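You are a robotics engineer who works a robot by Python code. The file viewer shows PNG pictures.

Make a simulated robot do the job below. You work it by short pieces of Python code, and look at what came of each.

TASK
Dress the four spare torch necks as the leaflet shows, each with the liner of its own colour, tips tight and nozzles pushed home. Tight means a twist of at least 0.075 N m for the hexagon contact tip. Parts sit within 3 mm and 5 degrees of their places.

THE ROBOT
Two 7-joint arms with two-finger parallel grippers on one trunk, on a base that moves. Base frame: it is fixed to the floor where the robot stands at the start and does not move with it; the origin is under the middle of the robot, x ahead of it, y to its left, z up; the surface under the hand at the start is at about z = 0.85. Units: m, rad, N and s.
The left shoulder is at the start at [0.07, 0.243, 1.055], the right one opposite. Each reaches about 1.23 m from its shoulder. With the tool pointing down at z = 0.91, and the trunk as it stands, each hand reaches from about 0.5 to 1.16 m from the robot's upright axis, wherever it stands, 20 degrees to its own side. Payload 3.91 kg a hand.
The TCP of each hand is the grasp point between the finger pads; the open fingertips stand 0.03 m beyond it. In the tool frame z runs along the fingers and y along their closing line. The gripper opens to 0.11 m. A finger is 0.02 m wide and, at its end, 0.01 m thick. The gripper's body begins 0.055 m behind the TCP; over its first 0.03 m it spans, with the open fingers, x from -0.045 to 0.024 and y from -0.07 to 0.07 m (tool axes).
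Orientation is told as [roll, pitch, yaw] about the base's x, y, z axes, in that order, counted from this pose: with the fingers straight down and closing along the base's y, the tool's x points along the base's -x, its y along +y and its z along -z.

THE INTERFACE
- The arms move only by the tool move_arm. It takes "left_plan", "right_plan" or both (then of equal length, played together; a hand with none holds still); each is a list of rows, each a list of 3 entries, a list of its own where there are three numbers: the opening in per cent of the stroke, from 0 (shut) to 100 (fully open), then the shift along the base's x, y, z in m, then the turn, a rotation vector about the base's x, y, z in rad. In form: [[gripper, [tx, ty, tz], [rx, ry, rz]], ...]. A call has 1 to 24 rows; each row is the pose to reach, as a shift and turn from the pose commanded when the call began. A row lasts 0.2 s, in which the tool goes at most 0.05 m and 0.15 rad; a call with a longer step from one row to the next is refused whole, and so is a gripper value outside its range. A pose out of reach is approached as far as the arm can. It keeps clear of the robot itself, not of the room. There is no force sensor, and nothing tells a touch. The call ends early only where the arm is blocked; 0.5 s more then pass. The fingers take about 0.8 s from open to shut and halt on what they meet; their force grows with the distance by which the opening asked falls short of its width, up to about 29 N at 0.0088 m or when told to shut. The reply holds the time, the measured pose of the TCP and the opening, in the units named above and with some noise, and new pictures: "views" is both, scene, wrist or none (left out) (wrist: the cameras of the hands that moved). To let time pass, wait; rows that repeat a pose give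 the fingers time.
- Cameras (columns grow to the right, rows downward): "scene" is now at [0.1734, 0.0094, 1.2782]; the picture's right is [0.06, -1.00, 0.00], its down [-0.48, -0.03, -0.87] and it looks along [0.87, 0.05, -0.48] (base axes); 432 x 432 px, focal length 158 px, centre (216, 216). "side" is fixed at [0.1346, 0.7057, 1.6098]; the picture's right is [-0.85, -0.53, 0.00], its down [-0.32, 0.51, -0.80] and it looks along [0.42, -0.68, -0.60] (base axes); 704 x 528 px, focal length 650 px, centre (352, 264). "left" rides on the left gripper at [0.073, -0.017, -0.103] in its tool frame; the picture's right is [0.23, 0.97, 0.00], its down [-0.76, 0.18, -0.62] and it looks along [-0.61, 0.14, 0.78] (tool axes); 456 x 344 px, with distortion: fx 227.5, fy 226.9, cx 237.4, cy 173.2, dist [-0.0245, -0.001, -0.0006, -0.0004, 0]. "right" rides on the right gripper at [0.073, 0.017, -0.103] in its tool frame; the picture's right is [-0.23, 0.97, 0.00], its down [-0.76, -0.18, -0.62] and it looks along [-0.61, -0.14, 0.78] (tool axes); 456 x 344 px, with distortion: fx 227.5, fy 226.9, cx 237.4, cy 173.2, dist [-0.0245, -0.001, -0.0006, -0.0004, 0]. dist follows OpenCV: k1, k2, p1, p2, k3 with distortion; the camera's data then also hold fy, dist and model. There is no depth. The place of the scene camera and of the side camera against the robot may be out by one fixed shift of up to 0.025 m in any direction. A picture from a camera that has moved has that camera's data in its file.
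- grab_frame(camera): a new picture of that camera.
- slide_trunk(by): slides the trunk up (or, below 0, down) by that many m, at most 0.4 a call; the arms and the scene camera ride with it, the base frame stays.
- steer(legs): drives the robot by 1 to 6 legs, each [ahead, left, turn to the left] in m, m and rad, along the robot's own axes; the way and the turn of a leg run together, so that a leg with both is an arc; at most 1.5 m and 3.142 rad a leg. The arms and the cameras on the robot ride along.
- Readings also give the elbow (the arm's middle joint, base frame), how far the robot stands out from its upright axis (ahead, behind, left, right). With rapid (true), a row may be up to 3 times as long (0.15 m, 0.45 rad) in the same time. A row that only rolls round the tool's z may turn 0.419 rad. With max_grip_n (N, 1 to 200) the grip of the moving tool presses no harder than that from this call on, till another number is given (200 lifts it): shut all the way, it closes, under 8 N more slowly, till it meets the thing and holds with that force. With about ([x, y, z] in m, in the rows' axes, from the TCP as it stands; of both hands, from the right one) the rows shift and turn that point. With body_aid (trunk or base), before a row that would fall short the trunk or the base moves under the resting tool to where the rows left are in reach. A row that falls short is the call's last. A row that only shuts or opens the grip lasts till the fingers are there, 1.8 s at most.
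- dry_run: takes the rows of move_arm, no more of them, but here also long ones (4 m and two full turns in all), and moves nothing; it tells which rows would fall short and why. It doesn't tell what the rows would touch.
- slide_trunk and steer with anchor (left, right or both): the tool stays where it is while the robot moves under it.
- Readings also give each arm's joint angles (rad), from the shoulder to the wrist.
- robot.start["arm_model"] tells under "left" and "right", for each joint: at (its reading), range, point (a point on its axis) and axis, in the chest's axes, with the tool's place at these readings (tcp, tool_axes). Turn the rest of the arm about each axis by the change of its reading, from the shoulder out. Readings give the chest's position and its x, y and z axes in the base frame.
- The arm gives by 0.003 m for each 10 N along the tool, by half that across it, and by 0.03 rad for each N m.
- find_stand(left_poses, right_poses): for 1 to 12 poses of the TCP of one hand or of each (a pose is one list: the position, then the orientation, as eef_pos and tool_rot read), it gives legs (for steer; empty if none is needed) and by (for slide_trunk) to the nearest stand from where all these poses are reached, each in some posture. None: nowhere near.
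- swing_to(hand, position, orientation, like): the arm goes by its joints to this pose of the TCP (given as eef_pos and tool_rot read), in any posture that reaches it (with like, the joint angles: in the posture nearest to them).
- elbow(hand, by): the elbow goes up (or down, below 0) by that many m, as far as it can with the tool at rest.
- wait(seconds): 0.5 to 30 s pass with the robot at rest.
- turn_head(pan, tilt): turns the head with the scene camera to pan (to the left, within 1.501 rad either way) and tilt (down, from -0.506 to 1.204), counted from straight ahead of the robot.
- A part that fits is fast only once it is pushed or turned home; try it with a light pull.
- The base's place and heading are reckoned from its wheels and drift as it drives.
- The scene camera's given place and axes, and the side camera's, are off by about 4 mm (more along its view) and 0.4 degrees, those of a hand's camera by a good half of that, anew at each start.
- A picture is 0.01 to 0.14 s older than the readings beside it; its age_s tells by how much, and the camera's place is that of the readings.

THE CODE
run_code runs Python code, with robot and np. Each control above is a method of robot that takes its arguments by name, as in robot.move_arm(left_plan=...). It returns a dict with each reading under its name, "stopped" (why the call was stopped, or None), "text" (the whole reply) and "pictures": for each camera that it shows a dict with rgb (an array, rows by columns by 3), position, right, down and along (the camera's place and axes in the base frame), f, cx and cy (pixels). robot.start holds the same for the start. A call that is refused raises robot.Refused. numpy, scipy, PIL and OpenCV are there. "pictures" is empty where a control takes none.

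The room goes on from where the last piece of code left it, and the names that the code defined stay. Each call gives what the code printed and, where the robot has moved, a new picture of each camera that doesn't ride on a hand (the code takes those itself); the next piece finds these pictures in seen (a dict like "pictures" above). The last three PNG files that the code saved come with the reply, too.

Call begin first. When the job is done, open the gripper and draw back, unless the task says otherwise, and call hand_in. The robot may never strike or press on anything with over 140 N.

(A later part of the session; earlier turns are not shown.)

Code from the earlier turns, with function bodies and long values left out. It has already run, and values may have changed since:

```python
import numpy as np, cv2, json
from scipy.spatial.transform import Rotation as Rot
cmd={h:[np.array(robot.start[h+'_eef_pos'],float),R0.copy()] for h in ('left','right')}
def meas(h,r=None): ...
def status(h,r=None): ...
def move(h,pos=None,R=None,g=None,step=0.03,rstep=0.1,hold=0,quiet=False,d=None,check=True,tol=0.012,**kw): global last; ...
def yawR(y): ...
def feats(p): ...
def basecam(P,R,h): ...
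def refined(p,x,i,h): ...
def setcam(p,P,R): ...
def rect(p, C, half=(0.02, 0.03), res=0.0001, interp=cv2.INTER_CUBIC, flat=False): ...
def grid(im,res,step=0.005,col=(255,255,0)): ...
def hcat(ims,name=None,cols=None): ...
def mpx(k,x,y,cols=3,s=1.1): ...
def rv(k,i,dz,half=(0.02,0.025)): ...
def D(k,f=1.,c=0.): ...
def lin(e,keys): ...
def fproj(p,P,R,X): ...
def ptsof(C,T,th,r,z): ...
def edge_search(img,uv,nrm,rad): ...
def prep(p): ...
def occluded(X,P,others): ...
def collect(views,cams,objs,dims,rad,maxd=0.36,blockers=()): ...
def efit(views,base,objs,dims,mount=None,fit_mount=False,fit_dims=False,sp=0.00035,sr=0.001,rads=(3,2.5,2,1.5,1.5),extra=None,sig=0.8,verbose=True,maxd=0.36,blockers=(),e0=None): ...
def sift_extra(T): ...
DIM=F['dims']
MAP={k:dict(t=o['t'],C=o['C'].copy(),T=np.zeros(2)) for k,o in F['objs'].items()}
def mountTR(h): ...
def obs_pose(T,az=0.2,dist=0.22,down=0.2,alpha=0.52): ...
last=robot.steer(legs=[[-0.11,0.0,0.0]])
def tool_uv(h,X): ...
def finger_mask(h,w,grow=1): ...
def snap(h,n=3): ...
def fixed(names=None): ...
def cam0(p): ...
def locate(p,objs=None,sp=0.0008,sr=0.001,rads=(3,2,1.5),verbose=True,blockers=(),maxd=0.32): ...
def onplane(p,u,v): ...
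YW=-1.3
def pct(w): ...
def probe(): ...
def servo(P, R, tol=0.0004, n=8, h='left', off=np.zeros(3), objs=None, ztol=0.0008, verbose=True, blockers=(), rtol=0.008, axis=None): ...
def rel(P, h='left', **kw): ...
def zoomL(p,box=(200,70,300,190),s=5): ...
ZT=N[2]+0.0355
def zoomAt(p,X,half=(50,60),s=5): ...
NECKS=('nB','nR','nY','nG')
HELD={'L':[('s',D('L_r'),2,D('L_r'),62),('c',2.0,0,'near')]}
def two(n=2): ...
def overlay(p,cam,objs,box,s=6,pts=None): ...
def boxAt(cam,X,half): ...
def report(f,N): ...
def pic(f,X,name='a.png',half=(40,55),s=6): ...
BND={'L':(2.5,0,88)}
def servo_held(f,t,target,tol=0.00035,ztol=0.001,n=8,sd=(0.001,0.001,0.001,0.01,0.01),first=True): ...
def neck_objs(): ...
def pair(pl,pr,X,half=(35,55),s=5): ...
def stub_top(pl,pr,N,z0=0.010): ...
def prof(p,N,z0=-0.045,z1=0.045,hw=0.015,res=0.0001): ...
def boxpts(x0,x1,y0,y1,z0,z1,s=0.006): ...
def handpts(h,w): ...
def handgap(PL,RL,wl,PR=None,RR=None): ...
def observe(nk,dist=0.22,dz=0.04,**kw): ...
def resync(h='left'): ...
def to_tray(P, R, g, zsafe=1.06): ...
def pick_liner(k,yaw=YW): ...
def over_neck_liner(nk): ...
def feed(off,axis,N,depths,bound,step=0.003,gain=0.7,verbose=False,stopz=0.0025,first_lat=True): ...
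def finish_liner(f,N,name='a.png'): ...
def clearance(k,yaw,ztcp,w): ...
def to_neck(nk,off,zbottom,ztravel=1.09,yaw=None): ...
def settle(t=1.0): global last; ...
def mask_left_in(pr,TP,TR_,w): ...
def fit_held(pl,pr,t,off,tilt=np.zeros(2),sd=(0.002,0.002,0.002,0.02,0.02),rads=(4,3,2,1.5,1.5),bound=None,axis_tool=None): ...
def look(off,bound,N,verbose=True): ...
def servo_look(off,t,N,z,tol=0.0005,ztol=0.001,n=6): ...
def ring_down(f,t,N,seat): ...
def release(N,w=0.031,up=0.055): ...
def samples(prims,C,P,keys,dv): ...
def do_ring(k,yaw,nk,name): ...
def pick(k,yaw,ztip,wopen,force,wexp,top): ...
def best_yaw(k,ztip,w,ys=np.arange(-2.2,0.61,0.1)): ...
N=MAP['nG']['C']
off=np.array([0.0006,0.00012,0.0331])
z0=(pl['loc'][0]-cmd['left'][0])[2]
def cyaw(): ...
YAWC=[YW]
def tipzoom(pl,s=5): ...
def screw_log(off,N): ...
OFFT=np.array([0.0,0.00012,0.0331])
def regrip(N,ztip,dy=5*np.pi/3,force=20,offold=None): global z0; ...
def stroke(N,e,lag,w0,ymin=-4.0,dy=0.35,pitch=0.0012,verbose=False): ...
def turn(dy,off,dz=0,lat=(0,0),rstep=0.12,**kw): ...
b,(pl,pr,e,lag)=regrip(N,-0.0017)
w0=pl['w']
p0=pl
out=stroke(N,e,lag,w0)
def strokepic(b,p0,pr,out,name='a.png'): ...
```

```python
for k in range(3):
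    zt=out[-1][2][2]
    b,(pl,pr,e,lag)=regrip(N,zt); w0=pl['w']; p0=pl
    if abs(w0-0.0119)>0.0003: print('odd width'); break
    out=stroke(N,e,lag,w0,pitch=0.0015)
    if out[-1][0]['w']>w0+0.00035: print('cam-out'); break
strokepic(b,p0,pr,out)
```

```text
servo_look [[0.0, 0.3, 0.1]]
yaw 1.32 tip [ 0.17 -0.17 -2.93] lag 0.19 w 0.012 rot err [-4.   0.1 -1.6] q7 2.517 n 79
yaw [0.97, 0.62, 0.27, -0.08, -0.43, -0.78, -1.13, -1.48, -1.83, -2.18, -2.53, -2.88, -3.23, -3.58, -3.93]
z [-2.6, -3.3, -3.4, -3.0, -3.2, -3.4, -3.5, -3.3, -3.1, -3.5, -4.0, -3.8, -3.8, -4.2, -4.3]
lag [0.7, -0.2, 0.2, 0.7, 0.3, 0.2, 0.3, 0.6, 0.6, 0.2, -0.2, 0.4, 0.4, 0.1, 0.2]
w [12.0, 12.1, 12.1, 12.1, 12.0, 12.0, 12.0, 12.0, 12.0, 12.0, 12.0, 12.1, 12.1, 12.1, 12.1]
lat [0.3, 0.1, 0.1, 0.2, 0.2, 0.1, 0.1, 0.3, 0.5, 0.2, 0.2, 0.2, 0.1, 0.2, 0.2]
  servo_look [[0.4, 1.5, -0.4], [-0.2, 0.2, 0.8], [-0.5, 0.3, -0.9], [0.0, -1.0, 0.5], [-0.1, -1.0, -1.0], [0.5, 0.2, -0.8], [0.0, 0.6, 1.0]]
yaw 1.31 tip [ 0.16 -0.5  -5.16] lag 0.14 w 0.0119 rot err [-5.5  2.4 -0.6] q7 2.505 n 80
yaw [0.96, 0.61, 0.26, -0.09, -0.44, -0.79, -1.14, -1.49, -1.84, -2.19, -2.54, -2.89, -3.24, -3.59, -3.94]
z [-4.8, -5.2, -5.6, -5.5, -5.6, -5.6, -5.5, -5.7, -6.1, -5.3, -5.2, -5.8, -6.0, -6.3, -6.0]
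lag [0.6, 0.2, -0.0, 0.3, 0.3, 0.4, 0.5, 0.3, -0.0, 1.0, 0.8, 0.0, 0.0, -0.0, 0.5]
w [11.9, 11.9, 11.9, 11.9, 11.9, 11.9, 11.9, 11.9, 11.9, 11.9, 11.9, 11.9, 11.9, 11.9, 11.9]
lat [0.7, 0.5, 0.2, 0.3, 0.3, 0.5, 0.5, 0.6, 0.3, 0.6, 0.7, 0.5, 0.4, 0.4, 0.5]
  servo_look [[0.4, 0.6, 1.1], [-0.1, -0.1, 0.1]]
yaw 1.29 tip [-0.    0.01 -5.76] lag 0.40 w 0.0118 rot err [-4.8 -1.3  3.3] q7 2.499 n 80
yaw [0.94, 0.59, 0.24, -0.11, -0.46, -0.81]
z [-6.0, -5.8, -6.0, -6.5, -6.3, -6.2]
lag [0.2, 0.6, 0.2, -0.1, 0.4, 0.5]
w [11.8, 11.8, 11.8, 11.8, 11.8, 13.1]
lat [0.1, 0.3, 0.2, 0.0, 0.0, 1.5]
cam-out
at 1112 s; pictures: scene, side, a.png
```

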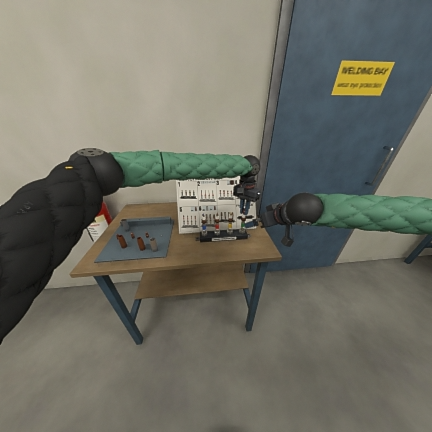

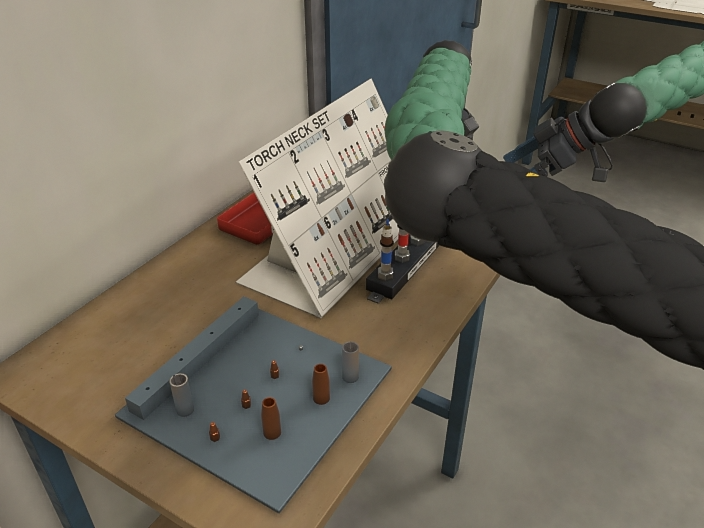

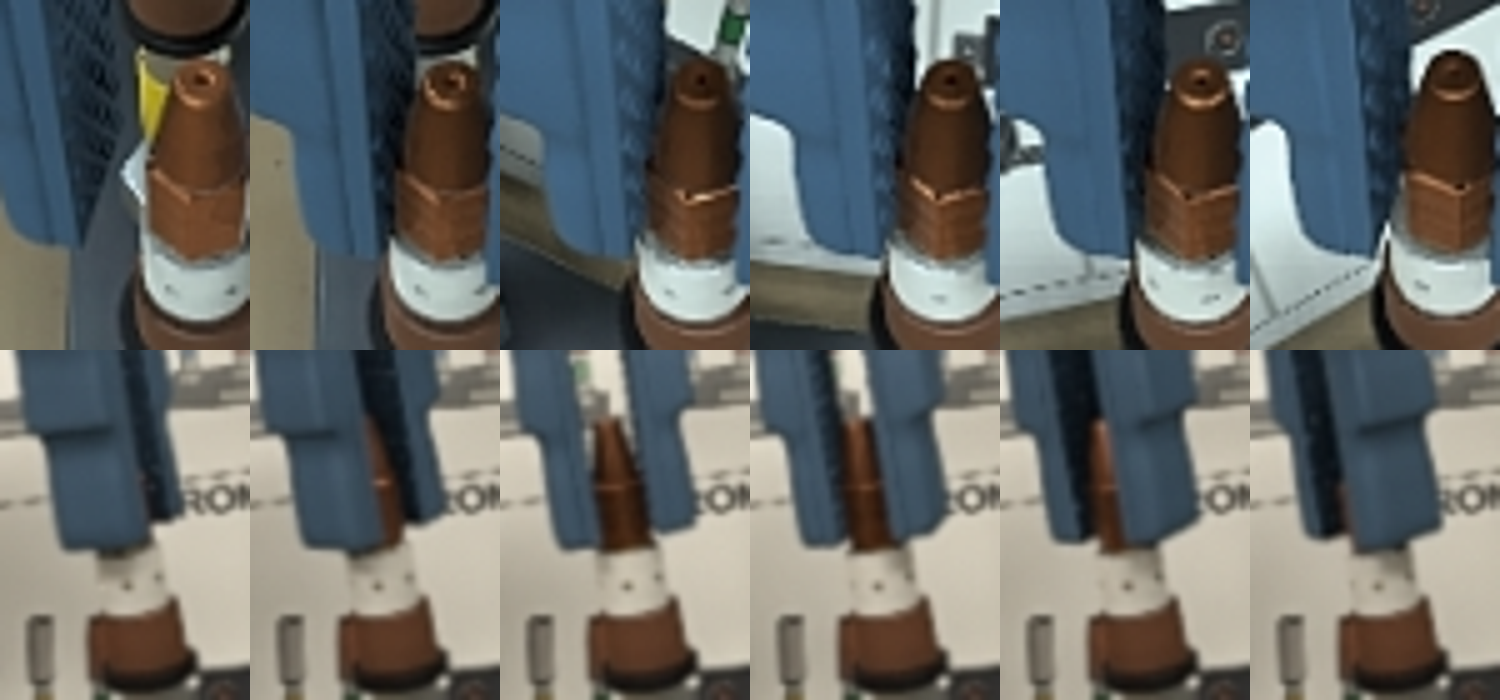

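```python
def yerr(pl): return Rot.from_matrix(pl['loc'][1]@cmd['left'][1].T).as_rotvec()[2]*1000
pl,pr,e,lag=screw_log(OFFT,N)
move('left',g=pct(0.025),hold=2,quiet=True); pl,pr,e,lag=screw_log(OFFT,N); ims=[tipzoom(pl)]
turn(0.22,OFFT); pl,pr,e=servo_look(OFFT,'t',N,-0.0062,tol=0.0005,ztol=0.0006); z0=(pl['loc'][0]-cmd['left'][0])[2]; pl,pr,e,lag=screw_log(OFFT,N); ims.append(tipzoom(pl))
move('left',g=0,hold=3,max_grip_n=200,quiet=True); pl,pr,e,lag=screw_log(OFFT,N); w0=pl['w']; ims.append(tipzoom(pl))
for i in range(7):
    turn(-0.05,OFFT); pl,pr,e,lag=screw_log(OFFT,N); ims.append(tipzoom(pl))
    if pl['w']>w0+0.0007: break
move('left',g=pct(0.025),hold=2,quiet=True); pl,pr,e,lag=screw_log(OFFT,N); ims.append(tipzoom(pl))
hcat(ims,'a.png',6)
```

```text
yaw -0.81 tip [-0.99  1.1  -6.23] lag 0.47 w 0.0131 rot err [3.  1.3 2.5] q7 0.428 n 207
yaw -0.81 tip [-1.3   0.01 -6.23] lag 0.46 w 0.0251 rot err [4.4 2.9 2.9] q7 0.428 n 207
  servo_look [[1.3, 0.2, 0.2], [-0.1, -0.7, -0.1], [-0.3, -0.8, 0.6], [-0.4, -0.8, 0.6], [0.4, 0.2, 0.2]]
yaw -0.59 tip [-0.43 -0.18 -6.4 ] lag 0.02 w 0.0251 rot err [ 0.9  5.8 -0.2] q7 0.639 n 237
yaw -0.59 tip [-0.54  0.6  -6.28] lag 0.14 w 0.0123 rot err [3.5 7.9 3.5] q7 0.642 n 237
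yaw -0.64 tip [-0.53  0.48 -5.89] lag 0.53 w 0.0126 rot err [ 3.5  4.1 10.3] q7 0.602 n 238
yaw -0.69 tip [-0.35  0.33 -5.71] lag 0.71 w 0.0127 rot err [1.1 5.2 9.9] q7 0.552 n 243
yaw -0.74 tip [-0.13  0.19 -6.05] lag 0.37 w 0.013 rot err [ 5.7  5.8 13.4] q7 0.504 n 238
yaw -0.79 tip [-0.14  0.22 -6.04] lag 0.38 w 0.013 rot err [ 6.3  6.5 14.3] q7 0.456 n 214
yaw -0.84 tip [ 0.15 -0.06 -6.19] lag 0.23 w 0.0131 rot err [ 9.7  7.  11.2] q7 0.403 n 200
yaw -0.84 tip [-0.33 -1.66 -5.5 ] lag 0.93 w 0.0255 rot err [2.2 2.  3.3] q7 0.4 n 195
at 1130 s; pictures: scene, side, a.png
```

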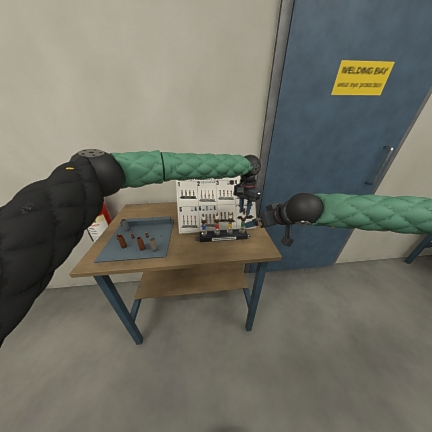

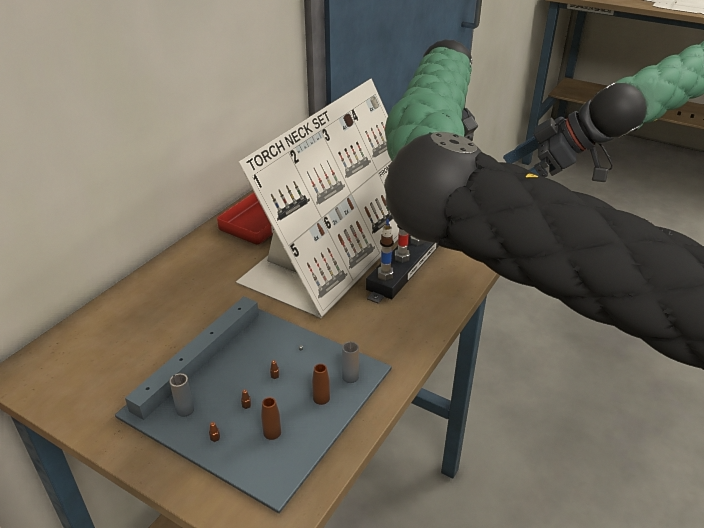

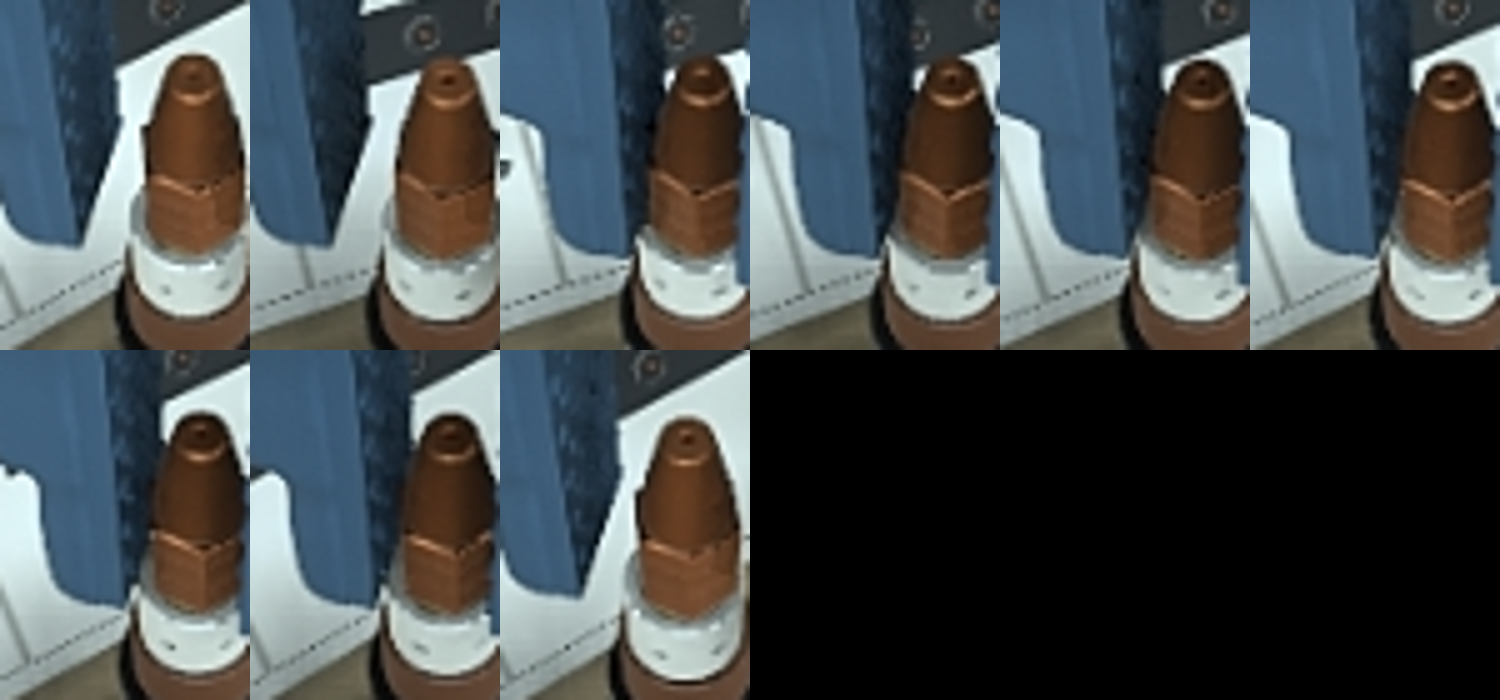

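```python
def tip_height(pl,pr,N):
    ob=neck_objs(); ob['S']=dict(t='t',C=np.array([N[0],N[1],ZT-0.0062]),T=np.zeros(2),sd=[0.0007,0.0007,0.003,0.03,0.03],prims=HELD['t'],ghost=True)
    for k in ob: ob[k]['ghost']=True
    f=efit([pl,pr],[pl['cam'],pr['cam']],ob,DIM,sp=0.0003,sr=0.0005,rads=(2.5,2,1.5),verbose=False); S=f['objs']['S']
    return ((S['C']-[N[0],N[1],ZT])*1000).round(2),(S['T']*1000).round(0),S['n']
def leave_tip(N):
    move('left',d=[0,0,0.04],step=0.008,quiet=True)
    turn(YW-cyaw(),OFFT,rstep=0.14); cmd_fix()
    pl,pr,e=look(np.array([0,0,0.03]),(1,0,1),N,False); print('tip seat',tip_height(pl,pr,N)); return pl,pr
def cmd_fix(): pass
def start_tip(k,nk):
    global z0,N,off
    N=MAP[nk]['C']
    move('left',[*cmd['left'][0][:2],1.10],yawR(YW),quiet=True); observe(nk,dist=0.27)
    off0,ax,ps=pick(k,-1.047,0.003,0.026,15,(0.0105,0.0135),0.030)
    to_neck(nk,off0,ZT+0.024,ztravel=1.10); settle(0.8); YAWC[0]=YW
    f=fit_held(*two(3),'t',off0,axis_tool=ax,sd=(0.0006,0.0004,0.0005,0.005,0.005),rads=(2.5,2,1.5,1.5)); report(f,N); off=f['off'].copy()
    if np.linalg.norm(off-off0)>0.0012: pic(f,[N[0],N[1],1.015]); raise RuntimeError('odd in-hand fit')
    return seat_tip()
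def seat_tip():
    global z0
    servo_look(off,'t',N,0.013,tol=0.0009,ztol=0.0012)
    pl,pr,e=servo_look(off,'t',N,0.002,tol=0.00045,ztol=0.001,n=8)
    z0=(pl['loc'][0]-cmd['left'][0])[2]; log=[]
    for i in range(8):
        move('left',d=np.r_[-0.5*np.clip(e[:2],-0.001,0.001)*(i>0),-0.0015],step=0.0008,quiet=True,hold=1)
        pl,pr,e=look(off,BND['t'],N,False); lag=(pl['loc'][0]-cmd['left'][0])[2]-z0; log.append((e*1000).round(1).tolist()+[round(float(lag)*1000,1)])
        if lag>0.0015 or e[2]<-0.004: break
    print('  down',log); ims=[tipzoom(pl),zoomAt(pr,[N[0],N[1],0.99],(25,35),5)]
    for i in range(5):
        turn(-0.52,off,dz=float(np.clip(lag-0.0015,-0.0008,0.001)),lat=-0.4*np.clip(e[:2],-0.001,0.001))
        pl,pr,e,lag=screw_log(off,N)
    za=e[2]
    move('left',d=[0,0,lag+0.0018],quiet=True,hold=1,step=0.001); pl,pr,e,lag=screw_log(off,N)
    caught=e[2]-za<0.0006
    move('left',d=[0,0,lag],quiet=True,hold=1,step=0.001); pl,pr,e,lag=screw_log(off,N)
    ims+=[tipzoom(pl),zoomAt(pr,[N[0],N[1],0.99],(25,35),5)]
    print('caught',caught); return caught,e,ims
pl,pr=leave_tip(N); im0=[zoomAt(pl,[N[0],N[1],0.99],(25,35),5),zoomAt(pr,[N[0],N[1],0.99],(25,35),5)]
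caught,e,ims=start_tip('t3','nY'); hcat(im0+ims,'a.png')
```

```text
tip seat (array([-0.02, -0.09, -5.27]), array([ 0., -3.]), 44)
t3 clearance (np.float64(0.022985796784757748), 'c2')
  servo [[3.6, 1.9, -0.3], [-0.6, -0.0, 0.5]] rot [ 1.9  0.9 -2.3] loc-read [ 0.5 -0.2  0. ] n 282 0.17
  servo [[-2.4, 0.4, -1.4], [0.5, -0.7, 0.2]] rot [ 0.8  1.9 -2.4] loc-read [-0.6  0.6  0. ] n 251 0.16
  servo [[-0.3, -0.9, 0.0], [-0.3, -0.9, 0.1], [0.3, 0.8, 0.9], [1.1, -0.2, 0.5], [0.1, -0.0, 0.0]] rot [ 0.3  1.7 -1.8] loc-read [-1.4 -0.1 -0.2] n 160 0.16
grip 0.012 off [ 0.06  0.13 33.11]
  part-neck mm [-1.32 -0.95 24.86] tilt [ 1. -3.] sd [0.35 0.32 0.44 4.89 4.87] off [-0.03  0.14 32.9 ] n 11 0.16
  servo_look [[1.3, 1.0, -11.9], [-0.0, -0.4, 0.8]]
  servo_look [[-0.0, -0.4, -10.2], [-0.8, -0.3, 0.4], [0.0, 0.3, -1.2], [-0.4, 0.4, 0.5], [0.4, 0.3, 0.1], [0.4, 0.3, 0.2], [1.0, 0.1, -0.5], [-0.1, -0.4, -0.0]]
  down [[0.1, 0.4, 0.4, -0.1], [-0.0, 0.1, -1.3, -0.4], [-0.0, 0.1, -1.4, 1.0], [-0.1, 0.3, -0.9, 3.1]]
yaw -1.82 tip [-0.2  -0.13 -1.54] lag 1.42 w 0.012 rot err [5.9 0.9 4.9] q7 -0.588 n 98
yaw -2.34 tip [ 0.11  0.12 -1.23] lag 1.81 w 0.012 rot err [ 6.5 -0.5  3.8] q7 -1.105 n 154
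yaw -2.86 tip [ 0.23  0.17 -1.09] lag 1.64 w 0.012 rot err [ 4.  -3.3  2.4] q7 -1.621 n 284
yaw -3.38 tip [ 0.29 -0.03 -1.19] lag 1.40 w 0.012 rot err [-0.2 -4.2  0.6] q7 -2.145 n 318
yaw -3.90 tip [ 0.15 -0.16 -1.52] lag 1.17 w 0.012 rot err [-1.9 -3.   4.2] q7 -2.66 n 287
yaw -3.90 tip [ 0.13 -0.15 -1.56] lag -1.84 w 0.012 rot err [-1.1 -1.3  4.1] q7 -2.66 n 287
yaw -3.90 tip [ 0.12 -0.16 -1.56] lag 0.00 w 0.012 rot err [-1.2 -1.2  4.2] q7 -2.66 n 288
caught True
at 1200 s; pictures: scene, side, a.png
```

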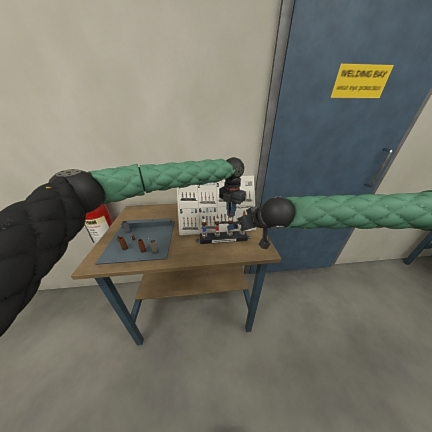

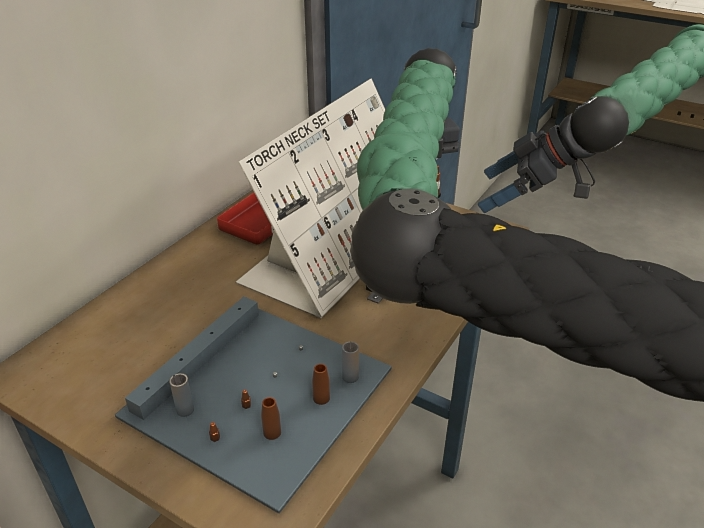

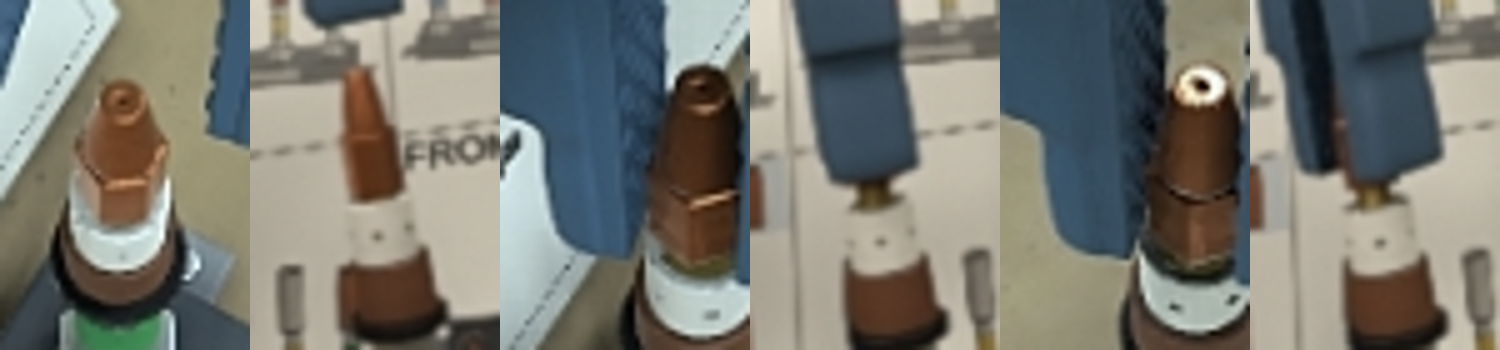

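```python
def stroke(N,e,lag,w0,done,ymin=-4.0,pitch=0.0013):
    out=[]; 
    while True:
        dy=0.5236 if done<17.5 else 0.1745
        if cyaw()-dy<ymin: break
        turn(-dy,OFFT,dz=float(np.clip(0.6*(lag-0.0003),-0.0008,0.0008))-pitch*dy/2/np.pi,lat=-0.3*np.clip(e[:2],-0.001,0.001)); done+=dy
        pl,pr,e=look(OFFT,BND['t'],N,False); lag=(pl['loc'][0]-cmd['left'][0])[2]-z0
        out.append((pl,pr,e,lag,cyaw()))
        if pl['w']>w0+0.0005: break
    print('  done',round(done,2),'z',[round(float(o[2][2])*1000,1) for o in out],'w',[round(o[0]['w']*1000,1) for o in out],'wind',[round(float(yerr(o[0]))) for o in out],'max lag/lat',max(abs(o[3]) for o in out).round(4),max(np.linalg.norm(o[2][:2]) for o in out).round(4))
    return out,done
def screw_home(N,name='a.png'):
    done=2.6; first=True
    for k in range(6):
        zt=-0.0013-0.0013*done/2/np.pi
        b,(pl,pr,e,lag)=regrip(N,zt,force=200,offold=off if first else None); first=False; w0=pl['w']; p0=pl
        if not 0.0105<w0<0.0125: raise RuntimeError('odd width')
        out,done=stroke(N,e,lag,w0,done)
        if out[-1][0]['w']>w0+0.0005: break
    else: raise RuntimeError('never tight')
    pl=out[-1][0]; a=yerr(pl); ims=[tipzoom(p0),tipzoom(pl)]
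    turn(-0.04,OFFT); pl,pr,e,lag=screw_log(OFFT,N); a2=yerr(pl); ims.append(tipzoom(pl))
    move('left',g=pct(0.025),hold=2,quiet=True); pl,pr,e,lag=screw_log(OFFT,N); ims.append(tipzoom(pl))
    print('wind-up mrad',round(a,1),round(a2,1),'free',round(yerr(pl),1))
    pl,pr=leave_tip(N); ims+=[zoomAt(pl,[N[0],N[1],0.99],(25,35),5),zoomAt(pr,[N[0],N[1],0.99],(25,35),5)]
    hcat(ims,name); return pl,pr
pl,pr=screw_home(N)
hcat([prof(pr,MAP[k]['C'],-0.045,0.035,0.016,0.000125) for k in NECKS],'b.png')
```

```text
servo_look [[0.5, 0.2, -0.2]]
yaw 1.34 tip [-0.1  -0.07 -1.4 ] lag 0.26 w 0.0119 rot err [-1.  -0.4  4.8] q7 2.553 n 99
  done 7.84 z [-1.1, -1.3, -1.3, -1.4, -1.5, -1.8, -2.0, -1.9, -1.9, -2.4] w [11.9, 11.9, 11.9, 11.9, 11.9, 11.9, 11.9, 11.9, 11.9, 11.9] wind [-1566, -2086, -2609, -3140, 2625, 2103, 1574, 1052, 532, 5] max lag/lat 0.0006 0.0004
  servo_look [[-0.1, 1.1, -2.5], [-0.4, -0.1, 1.2], [-0.7, -0.1, 0.8], [-0.1, -0.5, -0.2], [-0.1, -0.5, -0.2], [0.6, 0.8, -0.4], [-0.6, -0.4, 0.7]]
yaw 1.34 tip [-0.02  0.62 -3.08] lag 0.54 w 0.0119 rot err [-2.6 -0.8  5.9] q7 2.562 n 95
  done 13.07 z [-2.9, -3.5, -3.7, -3.5, -3.6, -3.4, -3.4, -3.7, -3.7, -4.1] w [11.9, 11.9, 11.9, 11.9, 11.9, 11.9, 11.9, 11.9, 11.9, 11.9] wind [-1567, -2092, -2615, -3137, 2626, 2099, 1577, 1049, 526, 7] max lag/lat 0.0007 0.0006
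  servo_look [[0.9, -1.7, -0.3], [-0.2, 1.1, -1.2], [-1.0, 0.2, 0.8], [0.1, 1.0, 0.5], [0.4, -0.1, -0.3]]
yaw 1.34 tip [ 0.22  0.28 -3.55] lag 0.16 w 0.0116 rot err [-1.  -3.8  4.7] q7 2.564 n 99
  done 18.31 z [-2.8, -3.6, -3.6, -3.7, -3.7, -3.9, -4.3, -4.0, -4.1, -4.2, -4.4, -4.5] w [11.6, 11.6, 11.6, 11.6, 11.6, 11.6, 11.6, 11.6, 11.6, 11.6, 11.6, 11.6] wind [-1568, -2090, -2615, -3136, 2625, 2097, 1575, 1051, 525, 348, 175, 3] max lag/lat 0.0011 0.0002
  servo_look [[-0.1, -1.3, -1.5], [-0.1, -0.4, -1.0], [0.2, -0.5, -0.7], [0.2, -0.5, -0.7], [1.0, -0.7, 0.7], [-0.5, 0.4, 1.1], [0.5, 0.3, -0.3]]
yaw 1.34 tip [-0.15 -0.34 -4.59] lag 0.22 w 0.0117 rot err [ 1.5 -2.   5. ] q7 2.569 n 102
  done 19.7 z [-5.2, -4.9, -4.7, -4.9, -5.3, -5.5, -5.5, -5.6] w [11.7, 11.7, 11.7, 11.7, 11.7, 11.7, 11.9, 12.7] wind [1227, 1049, 879, 706, 526, 357, 183, 8] max lag/lat 0.0005 0.0005
yaw -0.10 tip [-0.37 -0.02 -5.45] lag 0.37 w 0.0128 rot err [2.9 6.6 9.9] q7 1.138 n 318
yaw -0.10 tip [-0.03 -0.92 -5.32] lag 0.50 w 0.0248 rot err [3.6 0.3 1.5] q7 1.133 n 319
wind-up mrad 8.2 9.9 free 1.5
tip seat (array([-0.05,  0.  , -6.02]), array([ 5., -4.]), 44)
at 1350 s; pictures: scene, side, a.png, b.png
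```

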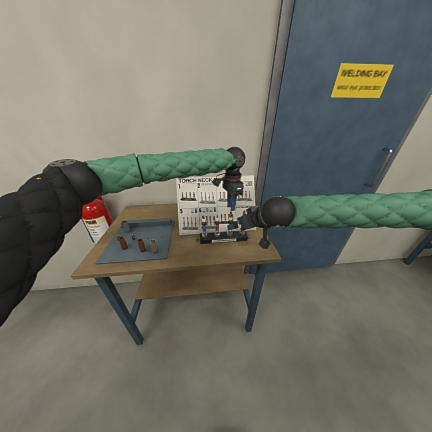

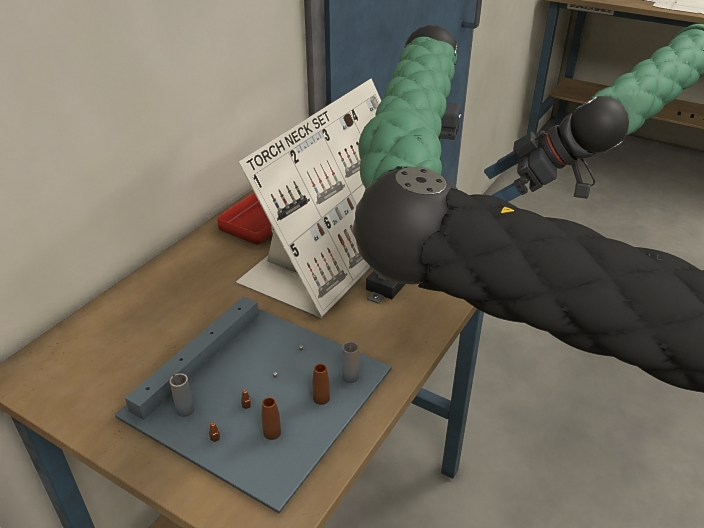

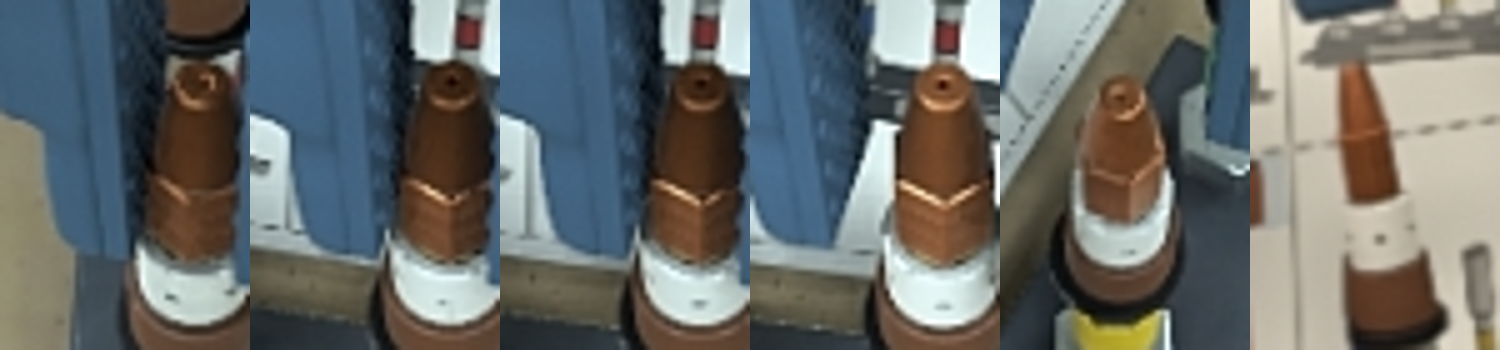

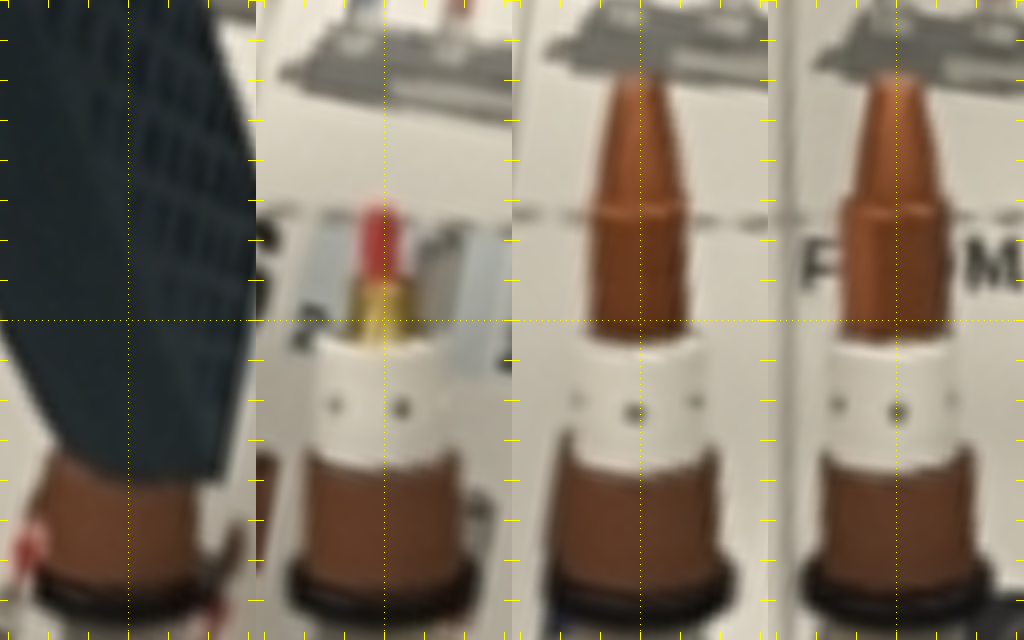

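```python
def stroke(N,e,lag,w0,done,ymin=-4.0,pitch=0.0013):
    out=[]; wind=[]
    while True:
        dy=0.5236 if done<17.5 else 0.1745
        if cyaw()-dy<ymin: break
        turn(-dy,OFFT,dz=float(np.clip(0.6*(lag-0.0003),-0.0008,0.0008))-pitch*dy/2/np.pi,lat=-0.3*np.clip(e[:2],-0.001,0.001)); done+=dy
        pl,pr,e=look(OFFT,BND['t'],N,False); lag=(pl['loc'][0]-cmd['left'][0])[2]-z0
        out.append((pl,pr,e,lag,cyaw())); wind.append(round(float(yerr(pl))))
        if pl['w']>w0+0.0005: break
    print('  done',round(done,2),'z',[round(float(o[2][2])*1000,1) for o in out],'w',[round(o[0]['w']*1000,1) for o in out],'wind',wind,'max lag/lat',max(abs(o[3]) for o in out).round(4),max(np.linalg.norm(o[2][:2]) for o in out).round(4))
    return out,done
caught,e,ims=start_tip('t2','nR'); hcat(ims,'a.png')
if caught: pl,pr=screw_home(N,'b.png')
```

```text
t2 clearance (np.float64(0.022716056804798428), 'g2')
  servo [[0.2, -0.6, -2.7], [0.4, -0.2, 0.6]] rot [-3.5  1.6 -2.4] loc-read [-0.4  0.7  0.5] n 424 0.12
  servo [[0.8, 1.4, 1.8], [-0.3, 0.3, 0.0]] rot [-3.4  1.6 -2.3] loc-read [-0.7  0.3 -0.6] n 387 0.12
  servo [[-0.8, -1.1, -0.6], [0.4, -0.6, 0.1], [-0.2, -0.2, -0.2]] rot [-3.3  1.8 -2.4] loc-read [-0.6  0.2 -0.3] n 388 0.15
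grip 0.012 off [-0.21 -0.52 33.84]
  part-neck mm [-0.97  0.01 24.39] tilt [ 5. -3.] sd [0.33 0.32 0.43 4.89 4.87] off [-0.37  0.16 33.41] n 12 0.12
  servo_look [[1.0, 0.1, -11.7], [1.2, -0.1, -0.6], [-0.2, 0.2, -0.5]]
  servo_look [[-0.2, 0.2, -11.5], [1.1, -1.5, 0.9], [-0.1, 0.6, -0.2], [-1.4, 0.7, 0.4], [-0.1, 0.2, -0.2]]
  down [[0.4, -0.1, 1.7, 1.0], [0.3, 0.3, -0.7, 0.0], [-0.1, -0.1, -1.2, 1.1], [-0.2, -0.1, -1.2, 2.5]]
yaw -1.82 tip [ 0.12 -0.15 -1.66] lag 1.12 w 0.012 rot err [8.2 4.7 6.2] q7 -0.606 n 101
yaw -2.34 tip [ 0.13  0.13 -1.1 ] lag 2.06 w 0.012 rot err [2.1 3.6 3.2] q7 -1.127 n 157
yaw -2.86 tip [ 0.15  0.12 -1.37] lag 1.22 w 0.012 rot err [5.  2.  4.1] q7 -1.646 n 298
yaw -3.38 tip [ 0.21 -0.   -1.49] lag 1.38 w 0.012 rot err [5.3 0.4 4.6] q7 -2.166 n 318
yaw -3.90 tip [ 0.09 -0.2  -1.79] lag 1.21 w 0.012 rot err [-1.8 -0.7  4.5] q7 -2.684 n 271
yaw -3.90 tip [ 0.08 -0.25 -1.74] lag -1.75 w 0.012 rot err [-0.8 -2.1  5.8] q7 -2.681 n 272
yaw -3.90 tip [ 0.08 -0.22 -1.79] lag -0.05 w 0.012 rot err [ 0.4 -1.   5.9] q7 -2.683 n 272
caught True
  servo_look [[-0.1, 0.4, -0.5]]
yaw 1.34 tip [ 0.03 -0.14 -1.02] lag 0.35 w 0.0119 rot err [0.2 3.7 4.6] q7 2.545 n 98
  done 7.84 z [-0.9, -0.6, -0.8, -1.2, -0.7, -1.4, -1.0, -1.4, -1.4, -1.6] w [11.9, 11.9, 11.9, 11.9, 11.9, 11.9, 11.9, 11.9, 11.9, 11.9] wind [4, 10, 7, 6, 0, 10, 6, 1, 0, 2] max lag/lat 0.0008 0.0006
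  servo_look [[-1.0, 1.1, -2.8], [-0.7, 0.5, -0.1], [-0.7, 0.5, -0.1], [0.1, -0.1, 1.4], [-0.3, -0.1, -0.2]]
yaw 1.34 tip [-0.32 -0.65 -3.27] lag -0.52 w 0.0118 rot err [-4.6 -2.7  3.6] q7 2.546 n 103
  done 13.07 z [-3.2, -3.3, -3.6, -3.4, -3.4, -3.7, -3.5, -4.0, -4.1, -4.2] w [11.8, 11.8, 11.8, 11.8, 11.8, 11.8, 11.8, 11.8, 11.8, 11.8] wind [11, 5, 3, 1, 8, 4, 4, 2, 1, 0] max lag/lat 0.0006 0.001
  servo_look [[0.3, -0.6, 0.8], [0.4, 0.2, -0.1]]
yaw 1.34 tip [-0.16  0.04 -3.55] lag 0.40 w 0.0118 rot err [-0.3  2.8  4. ] q7 2.546 n 99
  done 18.31 z [-3.3, -3.4, -3.7, -3.8, -3.5, -3.8, -4.5, -4.3, -4.3, -4.4, -4.5, -4.4] w [11.8, 11.8, 11.8, 11.8, 11.8, 11.8, 11.8, 11.8, 11.8, 11.8, 11.8, 11.8] wind [4, 7, 6, 5, 5, 2, 6, 7, 0, 7, 10, 3] max lag/lat 0.0007 0.0003
  servo_look [[-0.0, 0.6, -0.5], [0.0, 0.6, -0.6], [-0.5, 0.5, -0.2], [0.1, 0.1, -0.3]]
yaw 1.34 tip [ 0.05  0.07 -4.4 ] lag 0.38 w 0.0118 rot err [0.  2.  4.9] q7 2.55 n 100
  done 19.18 z [-4.6, -4.6, -4.2, -4.4, -4.3] w [11.8, 11.8, 11.8, 11.9, 12.5] wind [2, 4, 7, 9, 8] max lag/lat 0.0008 0.0004
yaw 0.42 tip [ 0.35 -0.1  -4.13] lag 0.61 w 0.0126 rot err [-5.5 -2.4 10.7] q7 1.646 n 236
yaw 0.42 tip [ 0.07  0.37 -3.84] lag 0.90 w 0.0249 rot err [-3.9  8.3  2.3] q7 1.634 n 233
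wind-up mrad 8.0 10.7 free 2.3
tip seat (array([-0.07,  0.01, -5.27]), array([-0.,  2.]), 44)
at 1549 s; pictures: scene, side, a.png, b.png
```

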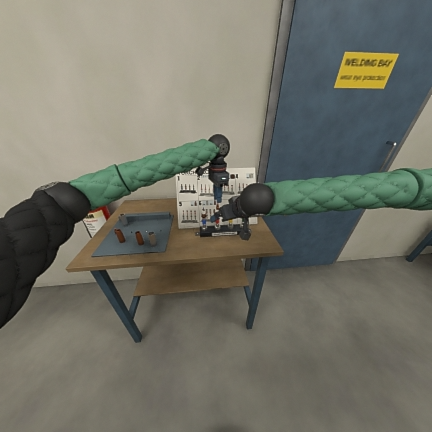

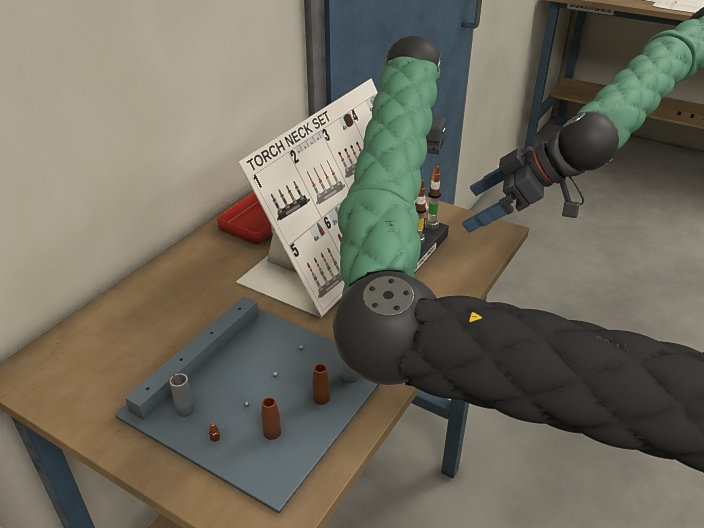

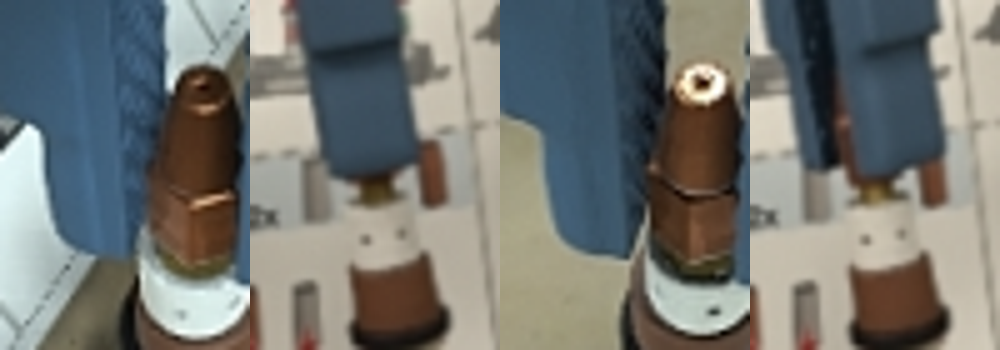

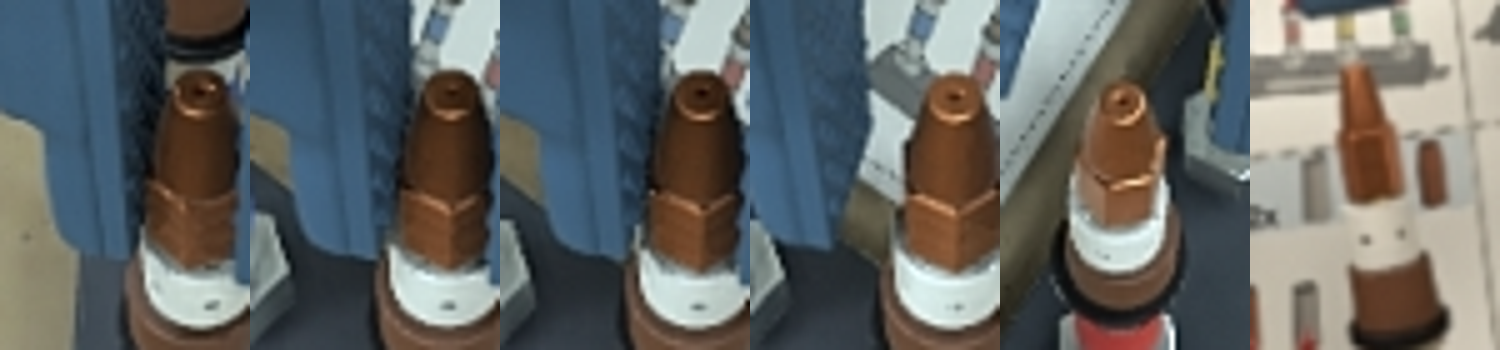

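```python
print(last['text'])
move('left',[*cmd['left'][0][:2],1.12],yawR(YW),quiet=True)
ez=last['left_elbow'][2]; print(last['left_elbow'])
last=robot.elbow(hand='left',by=float(np.clip(1.31-ez,0.02,0.25))); settle(1.0); print(last['text']); status('left'); status('right')
```

```text
time: 1548.6
left_eef_pos: [0.5793, -0.1819, 1.0584]
left_tool_rot: [-0.004, 0.006, -1.296]
left_gripper_width: 0.0249
left_joint angles: [1.581, 0.298, -1.356, 1.506, 1.56, -1.789, -0.087]
left_elbow: [0.3597, 0.2639, 1.1503]
right_eef_pos: [0.4455, -0.2082, 1.0342]
right_tool_rot: [-0.002, -0.849, 0.309]
right_gripper_width: 0.11
right_joint angles: [1.794, 0.874, -1.749, 2.339, -2.309, 1.18, -1.789]
right_elbow: [0.1985, -0.7391, 1.2146]
trunk travel left (down, up): [-0.583, 0.357]
robot x, y, heading: [-0.2391, -0.1014, -0.003]
stands out: [0.878, 0.27, 0.451, 0.721]
chest position: [-0.227, -0.106, 1.1373]
chest axes: [[0.9999, -0.0017, -0.0103], [0.0017, 1.0, 0.0021], [0.0103, -0.0021, 0.9999]]
head pan, tilt: [-0.099, 0.55]
[0.358, 0.261, 1.2026]
time: 1552.1
left_eef_pos: [0.5766, -0.1817, 1.1242]
left_tool_rot: [-0.004, 0.005, -1.296]
left_gripper_width: 0.0249
left_joint angles: [1.915, 0.298, -1.712, 1.477, 1.895, -1.567, -0.141]
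left_elbow: [0.3301, 0.2634, 1.31]
right_eef_pos: [0.4454, -0.2082, 1.0343]
right_tool_rot: [-0.002, -0.849, 0.309]
right_gripper_width: 0.11
right_joint angles: [1.794, 0.874, -1.752, 2.339, -2.313, 1.178, -1.787]
right_elbow: [0.1952, -0.7383, 1.216]
trunk travel left (down, up): [-0.583, 0.357]
robot x, y, heading: [-0.2391, -0.1014, -0.003]
stands out: [0.876, 0.27, 0.448, 0.721]
chest position: [-0.2267, -0.1044, 1.1393]
chest axes: [[0.9999, -0.0017, -0.0101], [0.0017, 1.0, 0.0021], [0.0101, -0.0021, 0.9999]]
head pan, tilt: [-0.099, 0.55]
left t 1552.1 pos [ 0.5766 -0.1817  1.1242] err [-2.  -1.   4.2] rpy [-0.004  0.005 -1.296] rerr [4. 5. 4.] w 0.0249 q [1.915, 0.298, -1.712, 1.477, 1.895, -1.567, -0.141] stop None
right t 1552.1 pos [ 0.4454 -0.2082  1.0343] err [-0.1  3.5 -2.3] rpy [-0.002 -0.849  0.309] rerr [-1.  0. -4.] w 0.11 q [1.794, 0.874, -1.752, 2.339, -2.313, 1.178, -1.787] stop None
at 1552 s; pictures: scene, side
```

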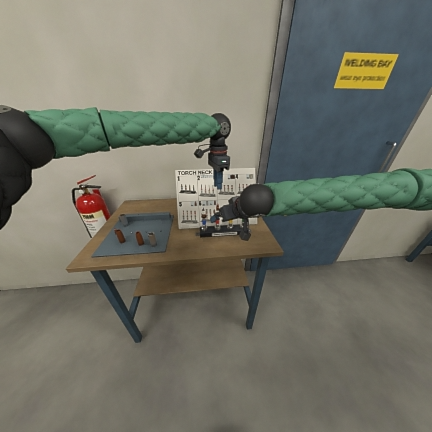

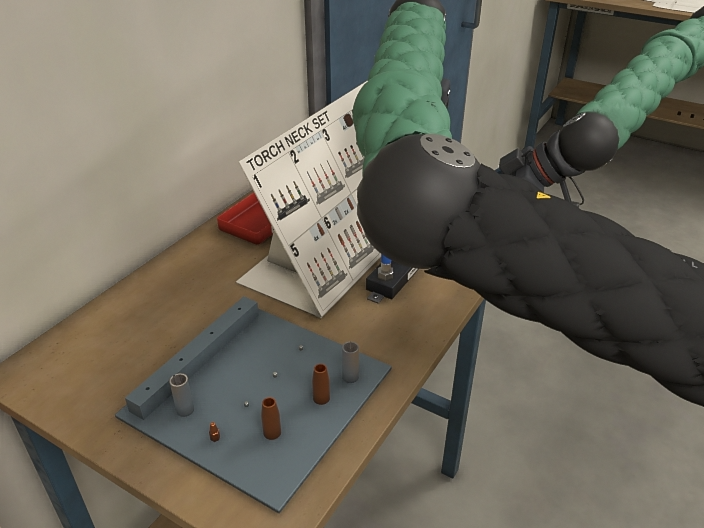

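```python
cmd['left']=list(meas('left'))
move('left',[0.579,-0.18,1.11],yawR(YW)); settle(1.0); status('left')
caught,e,ims=start_tip('t1','nB'); hcat(ims,'a.png')
if caught: pl,pr=screw_home(N,'b.png')
print(last['left_elbow'])
```

```text
left t 1552.7 pos [ 0.5797 -0.1796  1.1076] err [ 0.7  0.4 -2.4] rpy [ 0.004  0.001 -1.298] rerr [ 2. -4.  2.] w 0.0249 q [1.908, 0.304, -1.73, 1.487, 1.883, -1.543, -0.141] stop None
left t 1553.7 pos [ 0.5799 -0.1797  1.108 ] err [ 0.9  0.3 -2. ] rpy [ 0.004  0.001 -1.298] rerr [ 2. -4.  2.] w 0.0249 q [1.908, 0.304, -1.73, 1.485, 1.883, -1.543, -0.141] stop None
t1 clearance (np.float64(0.02200000000000013), 'c1')
  servo [[-2.1, -1.8, 2.5], [0.1, -0.1, 0.4]] rot [ 3.  -1.2 -0.1] loc-read [-0.2  0.5  0.5] n 167 0.07
  servo [[1.0, -0.2, 0.4], [-0.1, -0.9, 0.5]] rot [ 3.6 -0.5  0.7] loc-read [ 0.2 -0.2  0.6] n 154 0.07
  servo [[-0.3, 0.2, -1.5], [-0.3, -0.9, -0.2], [-0.1, 0.9, -0.1], [-0.1, 0.8, -0.2], [0.9, -0.4, 0.9], [-0.1, 0.2, 0.9], [-0.2, -0.7, 0.0], [0.7, -0.8, 0.1], [0.3, 0.4, 0.0]] rot [ 4.  -0.4  0.7] loc-read [-1.   0.6 -0.4] n 91 0.06
grip 0.0123 off [ 0.17  0.47 33.21]
  part-neck mm [ 1.33  1.92 18.88] tilt [ 3. -3.] sd [0.36 0.33 0.44 4.89 4.88] off [ 0.2   0.15 33.18] n 11 0.21
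  servo_look [[-1.3, -2.1, -5.9], [-0.9, 1.6, -2.0], [0.0, -0.4, 0.0]]
  servo_look [[0.0, -0.4, -11.0], [0.7, 0.1, -1.1], [-0.8, -0.4, -0.5], [-0.0, -0.5, 0.3], [-0.4, 0.5, 0.6], [0.2, -0.0, -0.6]]
  down [[-0.2, 1.1, -0.1, -1.2], [-0.0, 0.2, -1.0, -0.6], [0.0, 0.2, -1.0, 0.9], [0.1, 0.1, -1.6, 1.8]]
yaw -1.82 tip [ 0.18  0.18 -1.21] lag 1.88 w 0.0122 rot err [-1.6  3.1  1.1] q7 -0.67 n 79
yaw -2.34 tip [ 0.06  0.02 -1.6 ] lag 1.10 w 0.0122 rot err [-1.2 -5.2  2.5] q7 -1.182 n 84
yaw -2.86 tip [ 0.1   0.   -1.85] lag 1.26 w 0.0122 rot err [1.4 0.3 1.9] q7 -1.7 n 277
yaw -3.38 tip [-0.14 -0.26 -2.1 ] lag 1.24 w 0.0122 rot err [-1.  -0.8  6.7] q7 -2.213 n 264
yaw -3.90 tip [ 0.01 -0.18 -2.03] lag 1.57 w 0.0122 rot err [1.7 0.2 1.1] q7 -2.737 n 208
yaw -3.90 tip [ 0.  -0.2 -2. ] lag -1.77 w 0.0122 rot err [1.7 0.4 1.1] q7 -2.735 n 208
yaw -3.90 tip [ 0.03 -0.2  -2.02] lag -0.02 w 0.0122 rot err [2.9 1.8 1.3] q7 -2.737 n 207
caught True
  servo_look [[-0.7, 1.0, -1.2], [-0.2, -0.3, 1.0], [0.4, 0.5, 0.1], [0.4, 0.5, 0.1], [-0.0, -0.6, -0.6], [-0.4, 0.4, -0.1], [0.2, 0.1, -0.0]]
yaw 1.34 tip [ 0.06  0.16 -1.44] lag 0.38 w 0.0115 rot err [1.  4.8 0.6] q7 2.423 n 98
  done 7.84 z [-1.9, -1.7, -2.1, -2.2, -2.1, -1.9, -2.0, -3.0, -2.7, -2.8] w [11.5, 11.5, 11.5, 11.5, 11.5, 11.5, 11.5, 11.5, 11.5, 11.5] wind [4, -2, -4, 1, 0, 3, -1, -4, 2, -3] max lag/lat 0.0006 0.0004
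  servo_look [[0.1, -0.9, 0.7], [0.1, -0.1, -0.9], [0.0, 0.6, -0.8], [0.1, 0.6, -0.8], [0.1, 0.6, -0.8], [0.1, -0.4, 1.5], [0.4, -1.0, 1.2]]
yaw 1.34 tip [ 0.17  0.55 -3.37] lag 0.72 w 0.0119 rot err [-0.3  7.4  4. ] q7 2.429 n 95
  done 13.07 z [-3.8, -4.1, -4.5, -4.9, -5.4, -4.8, -5.0, -5.2, -5.0, -5.0] w [11.9, 11.9, 11.9, 11.9, 11.9, 11.9, 11.9, 11.9, 11.9, 11.9] wind [1, 1, -2, 0, 5, -1, -1, 3, -4, -3] max lag/lat 0.0008 0.0011
  servo_look [[0.8, -0.2, 0.5], [0.4, -0.3, 0.1], [0.1, -0.5, -0.3]]
yaw 1.34 tip [ 0.24  0.72 -4.6 ] lag -0.90 w 0.0117 rot err [4.1 6.  1.2] q7 2.428 n 93
  done 18.31 z [-4.1, -4.7, -4.7, -4.6, -4.1, -4.9, -5.4, -5.4, -5.2, -5.7, -5.6, -5.2] w [11.7, 11.7, 11.7, 11.7, 11.7, 11.7, 11.7, 11.7, 11.7, 11.7, 11.7, 11.7] wind [4, 0, 4, 1, -1, -5, -3, -3, 2, -4, 1, -1] max lag/lat 0.001 0.0007
  servo_look [[-0.3, -1.3, 0.7], [-0.4, -0.6, 0.7], [0.4, 0.5, -0.4], [-0.2, -0.7, 0.5], [0.8, 0.3, -0.5], [0.4, -0.1, 0.9], [-0.2, 0.4, -0.5]]
yaw 1.34 tip [-0.25 -0.1  -5.26] lag -0.69 w 0.0117 rot err [4.9 5.9 3. ] q7 2.431 n 98
  done 19.18 z [-5.5, -5.4, -5.6, -6.2, -5.5] w [11.7, 11.7, 11.7, 12.1, 13.0] wind [0, 1, 1, 9, 7] max lag/lat 0.0008 0.0002
yaw 0.42 tip [ 0.04  0.02 -6.08] lag 0.19 w 0.0131 rot err [1.2 3.4 6.6] q7 1.552 n 178
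yaw 0.42 tip [-0.46 -0.73 -6.08] lag 0.19 w 0.025 rot err [ 3.9  5.1 -1.8] q7 1.545 n 185
wind-up mrad 7.0 6.6 free -1.8
tip seat (array([-0.08,  0.01, -4.75]), array([ 1., -2.]), 45)
[0.3259, 0.3243, 1.2714]
at 1775 s; pictures: scene, side, a.png, b.png
```

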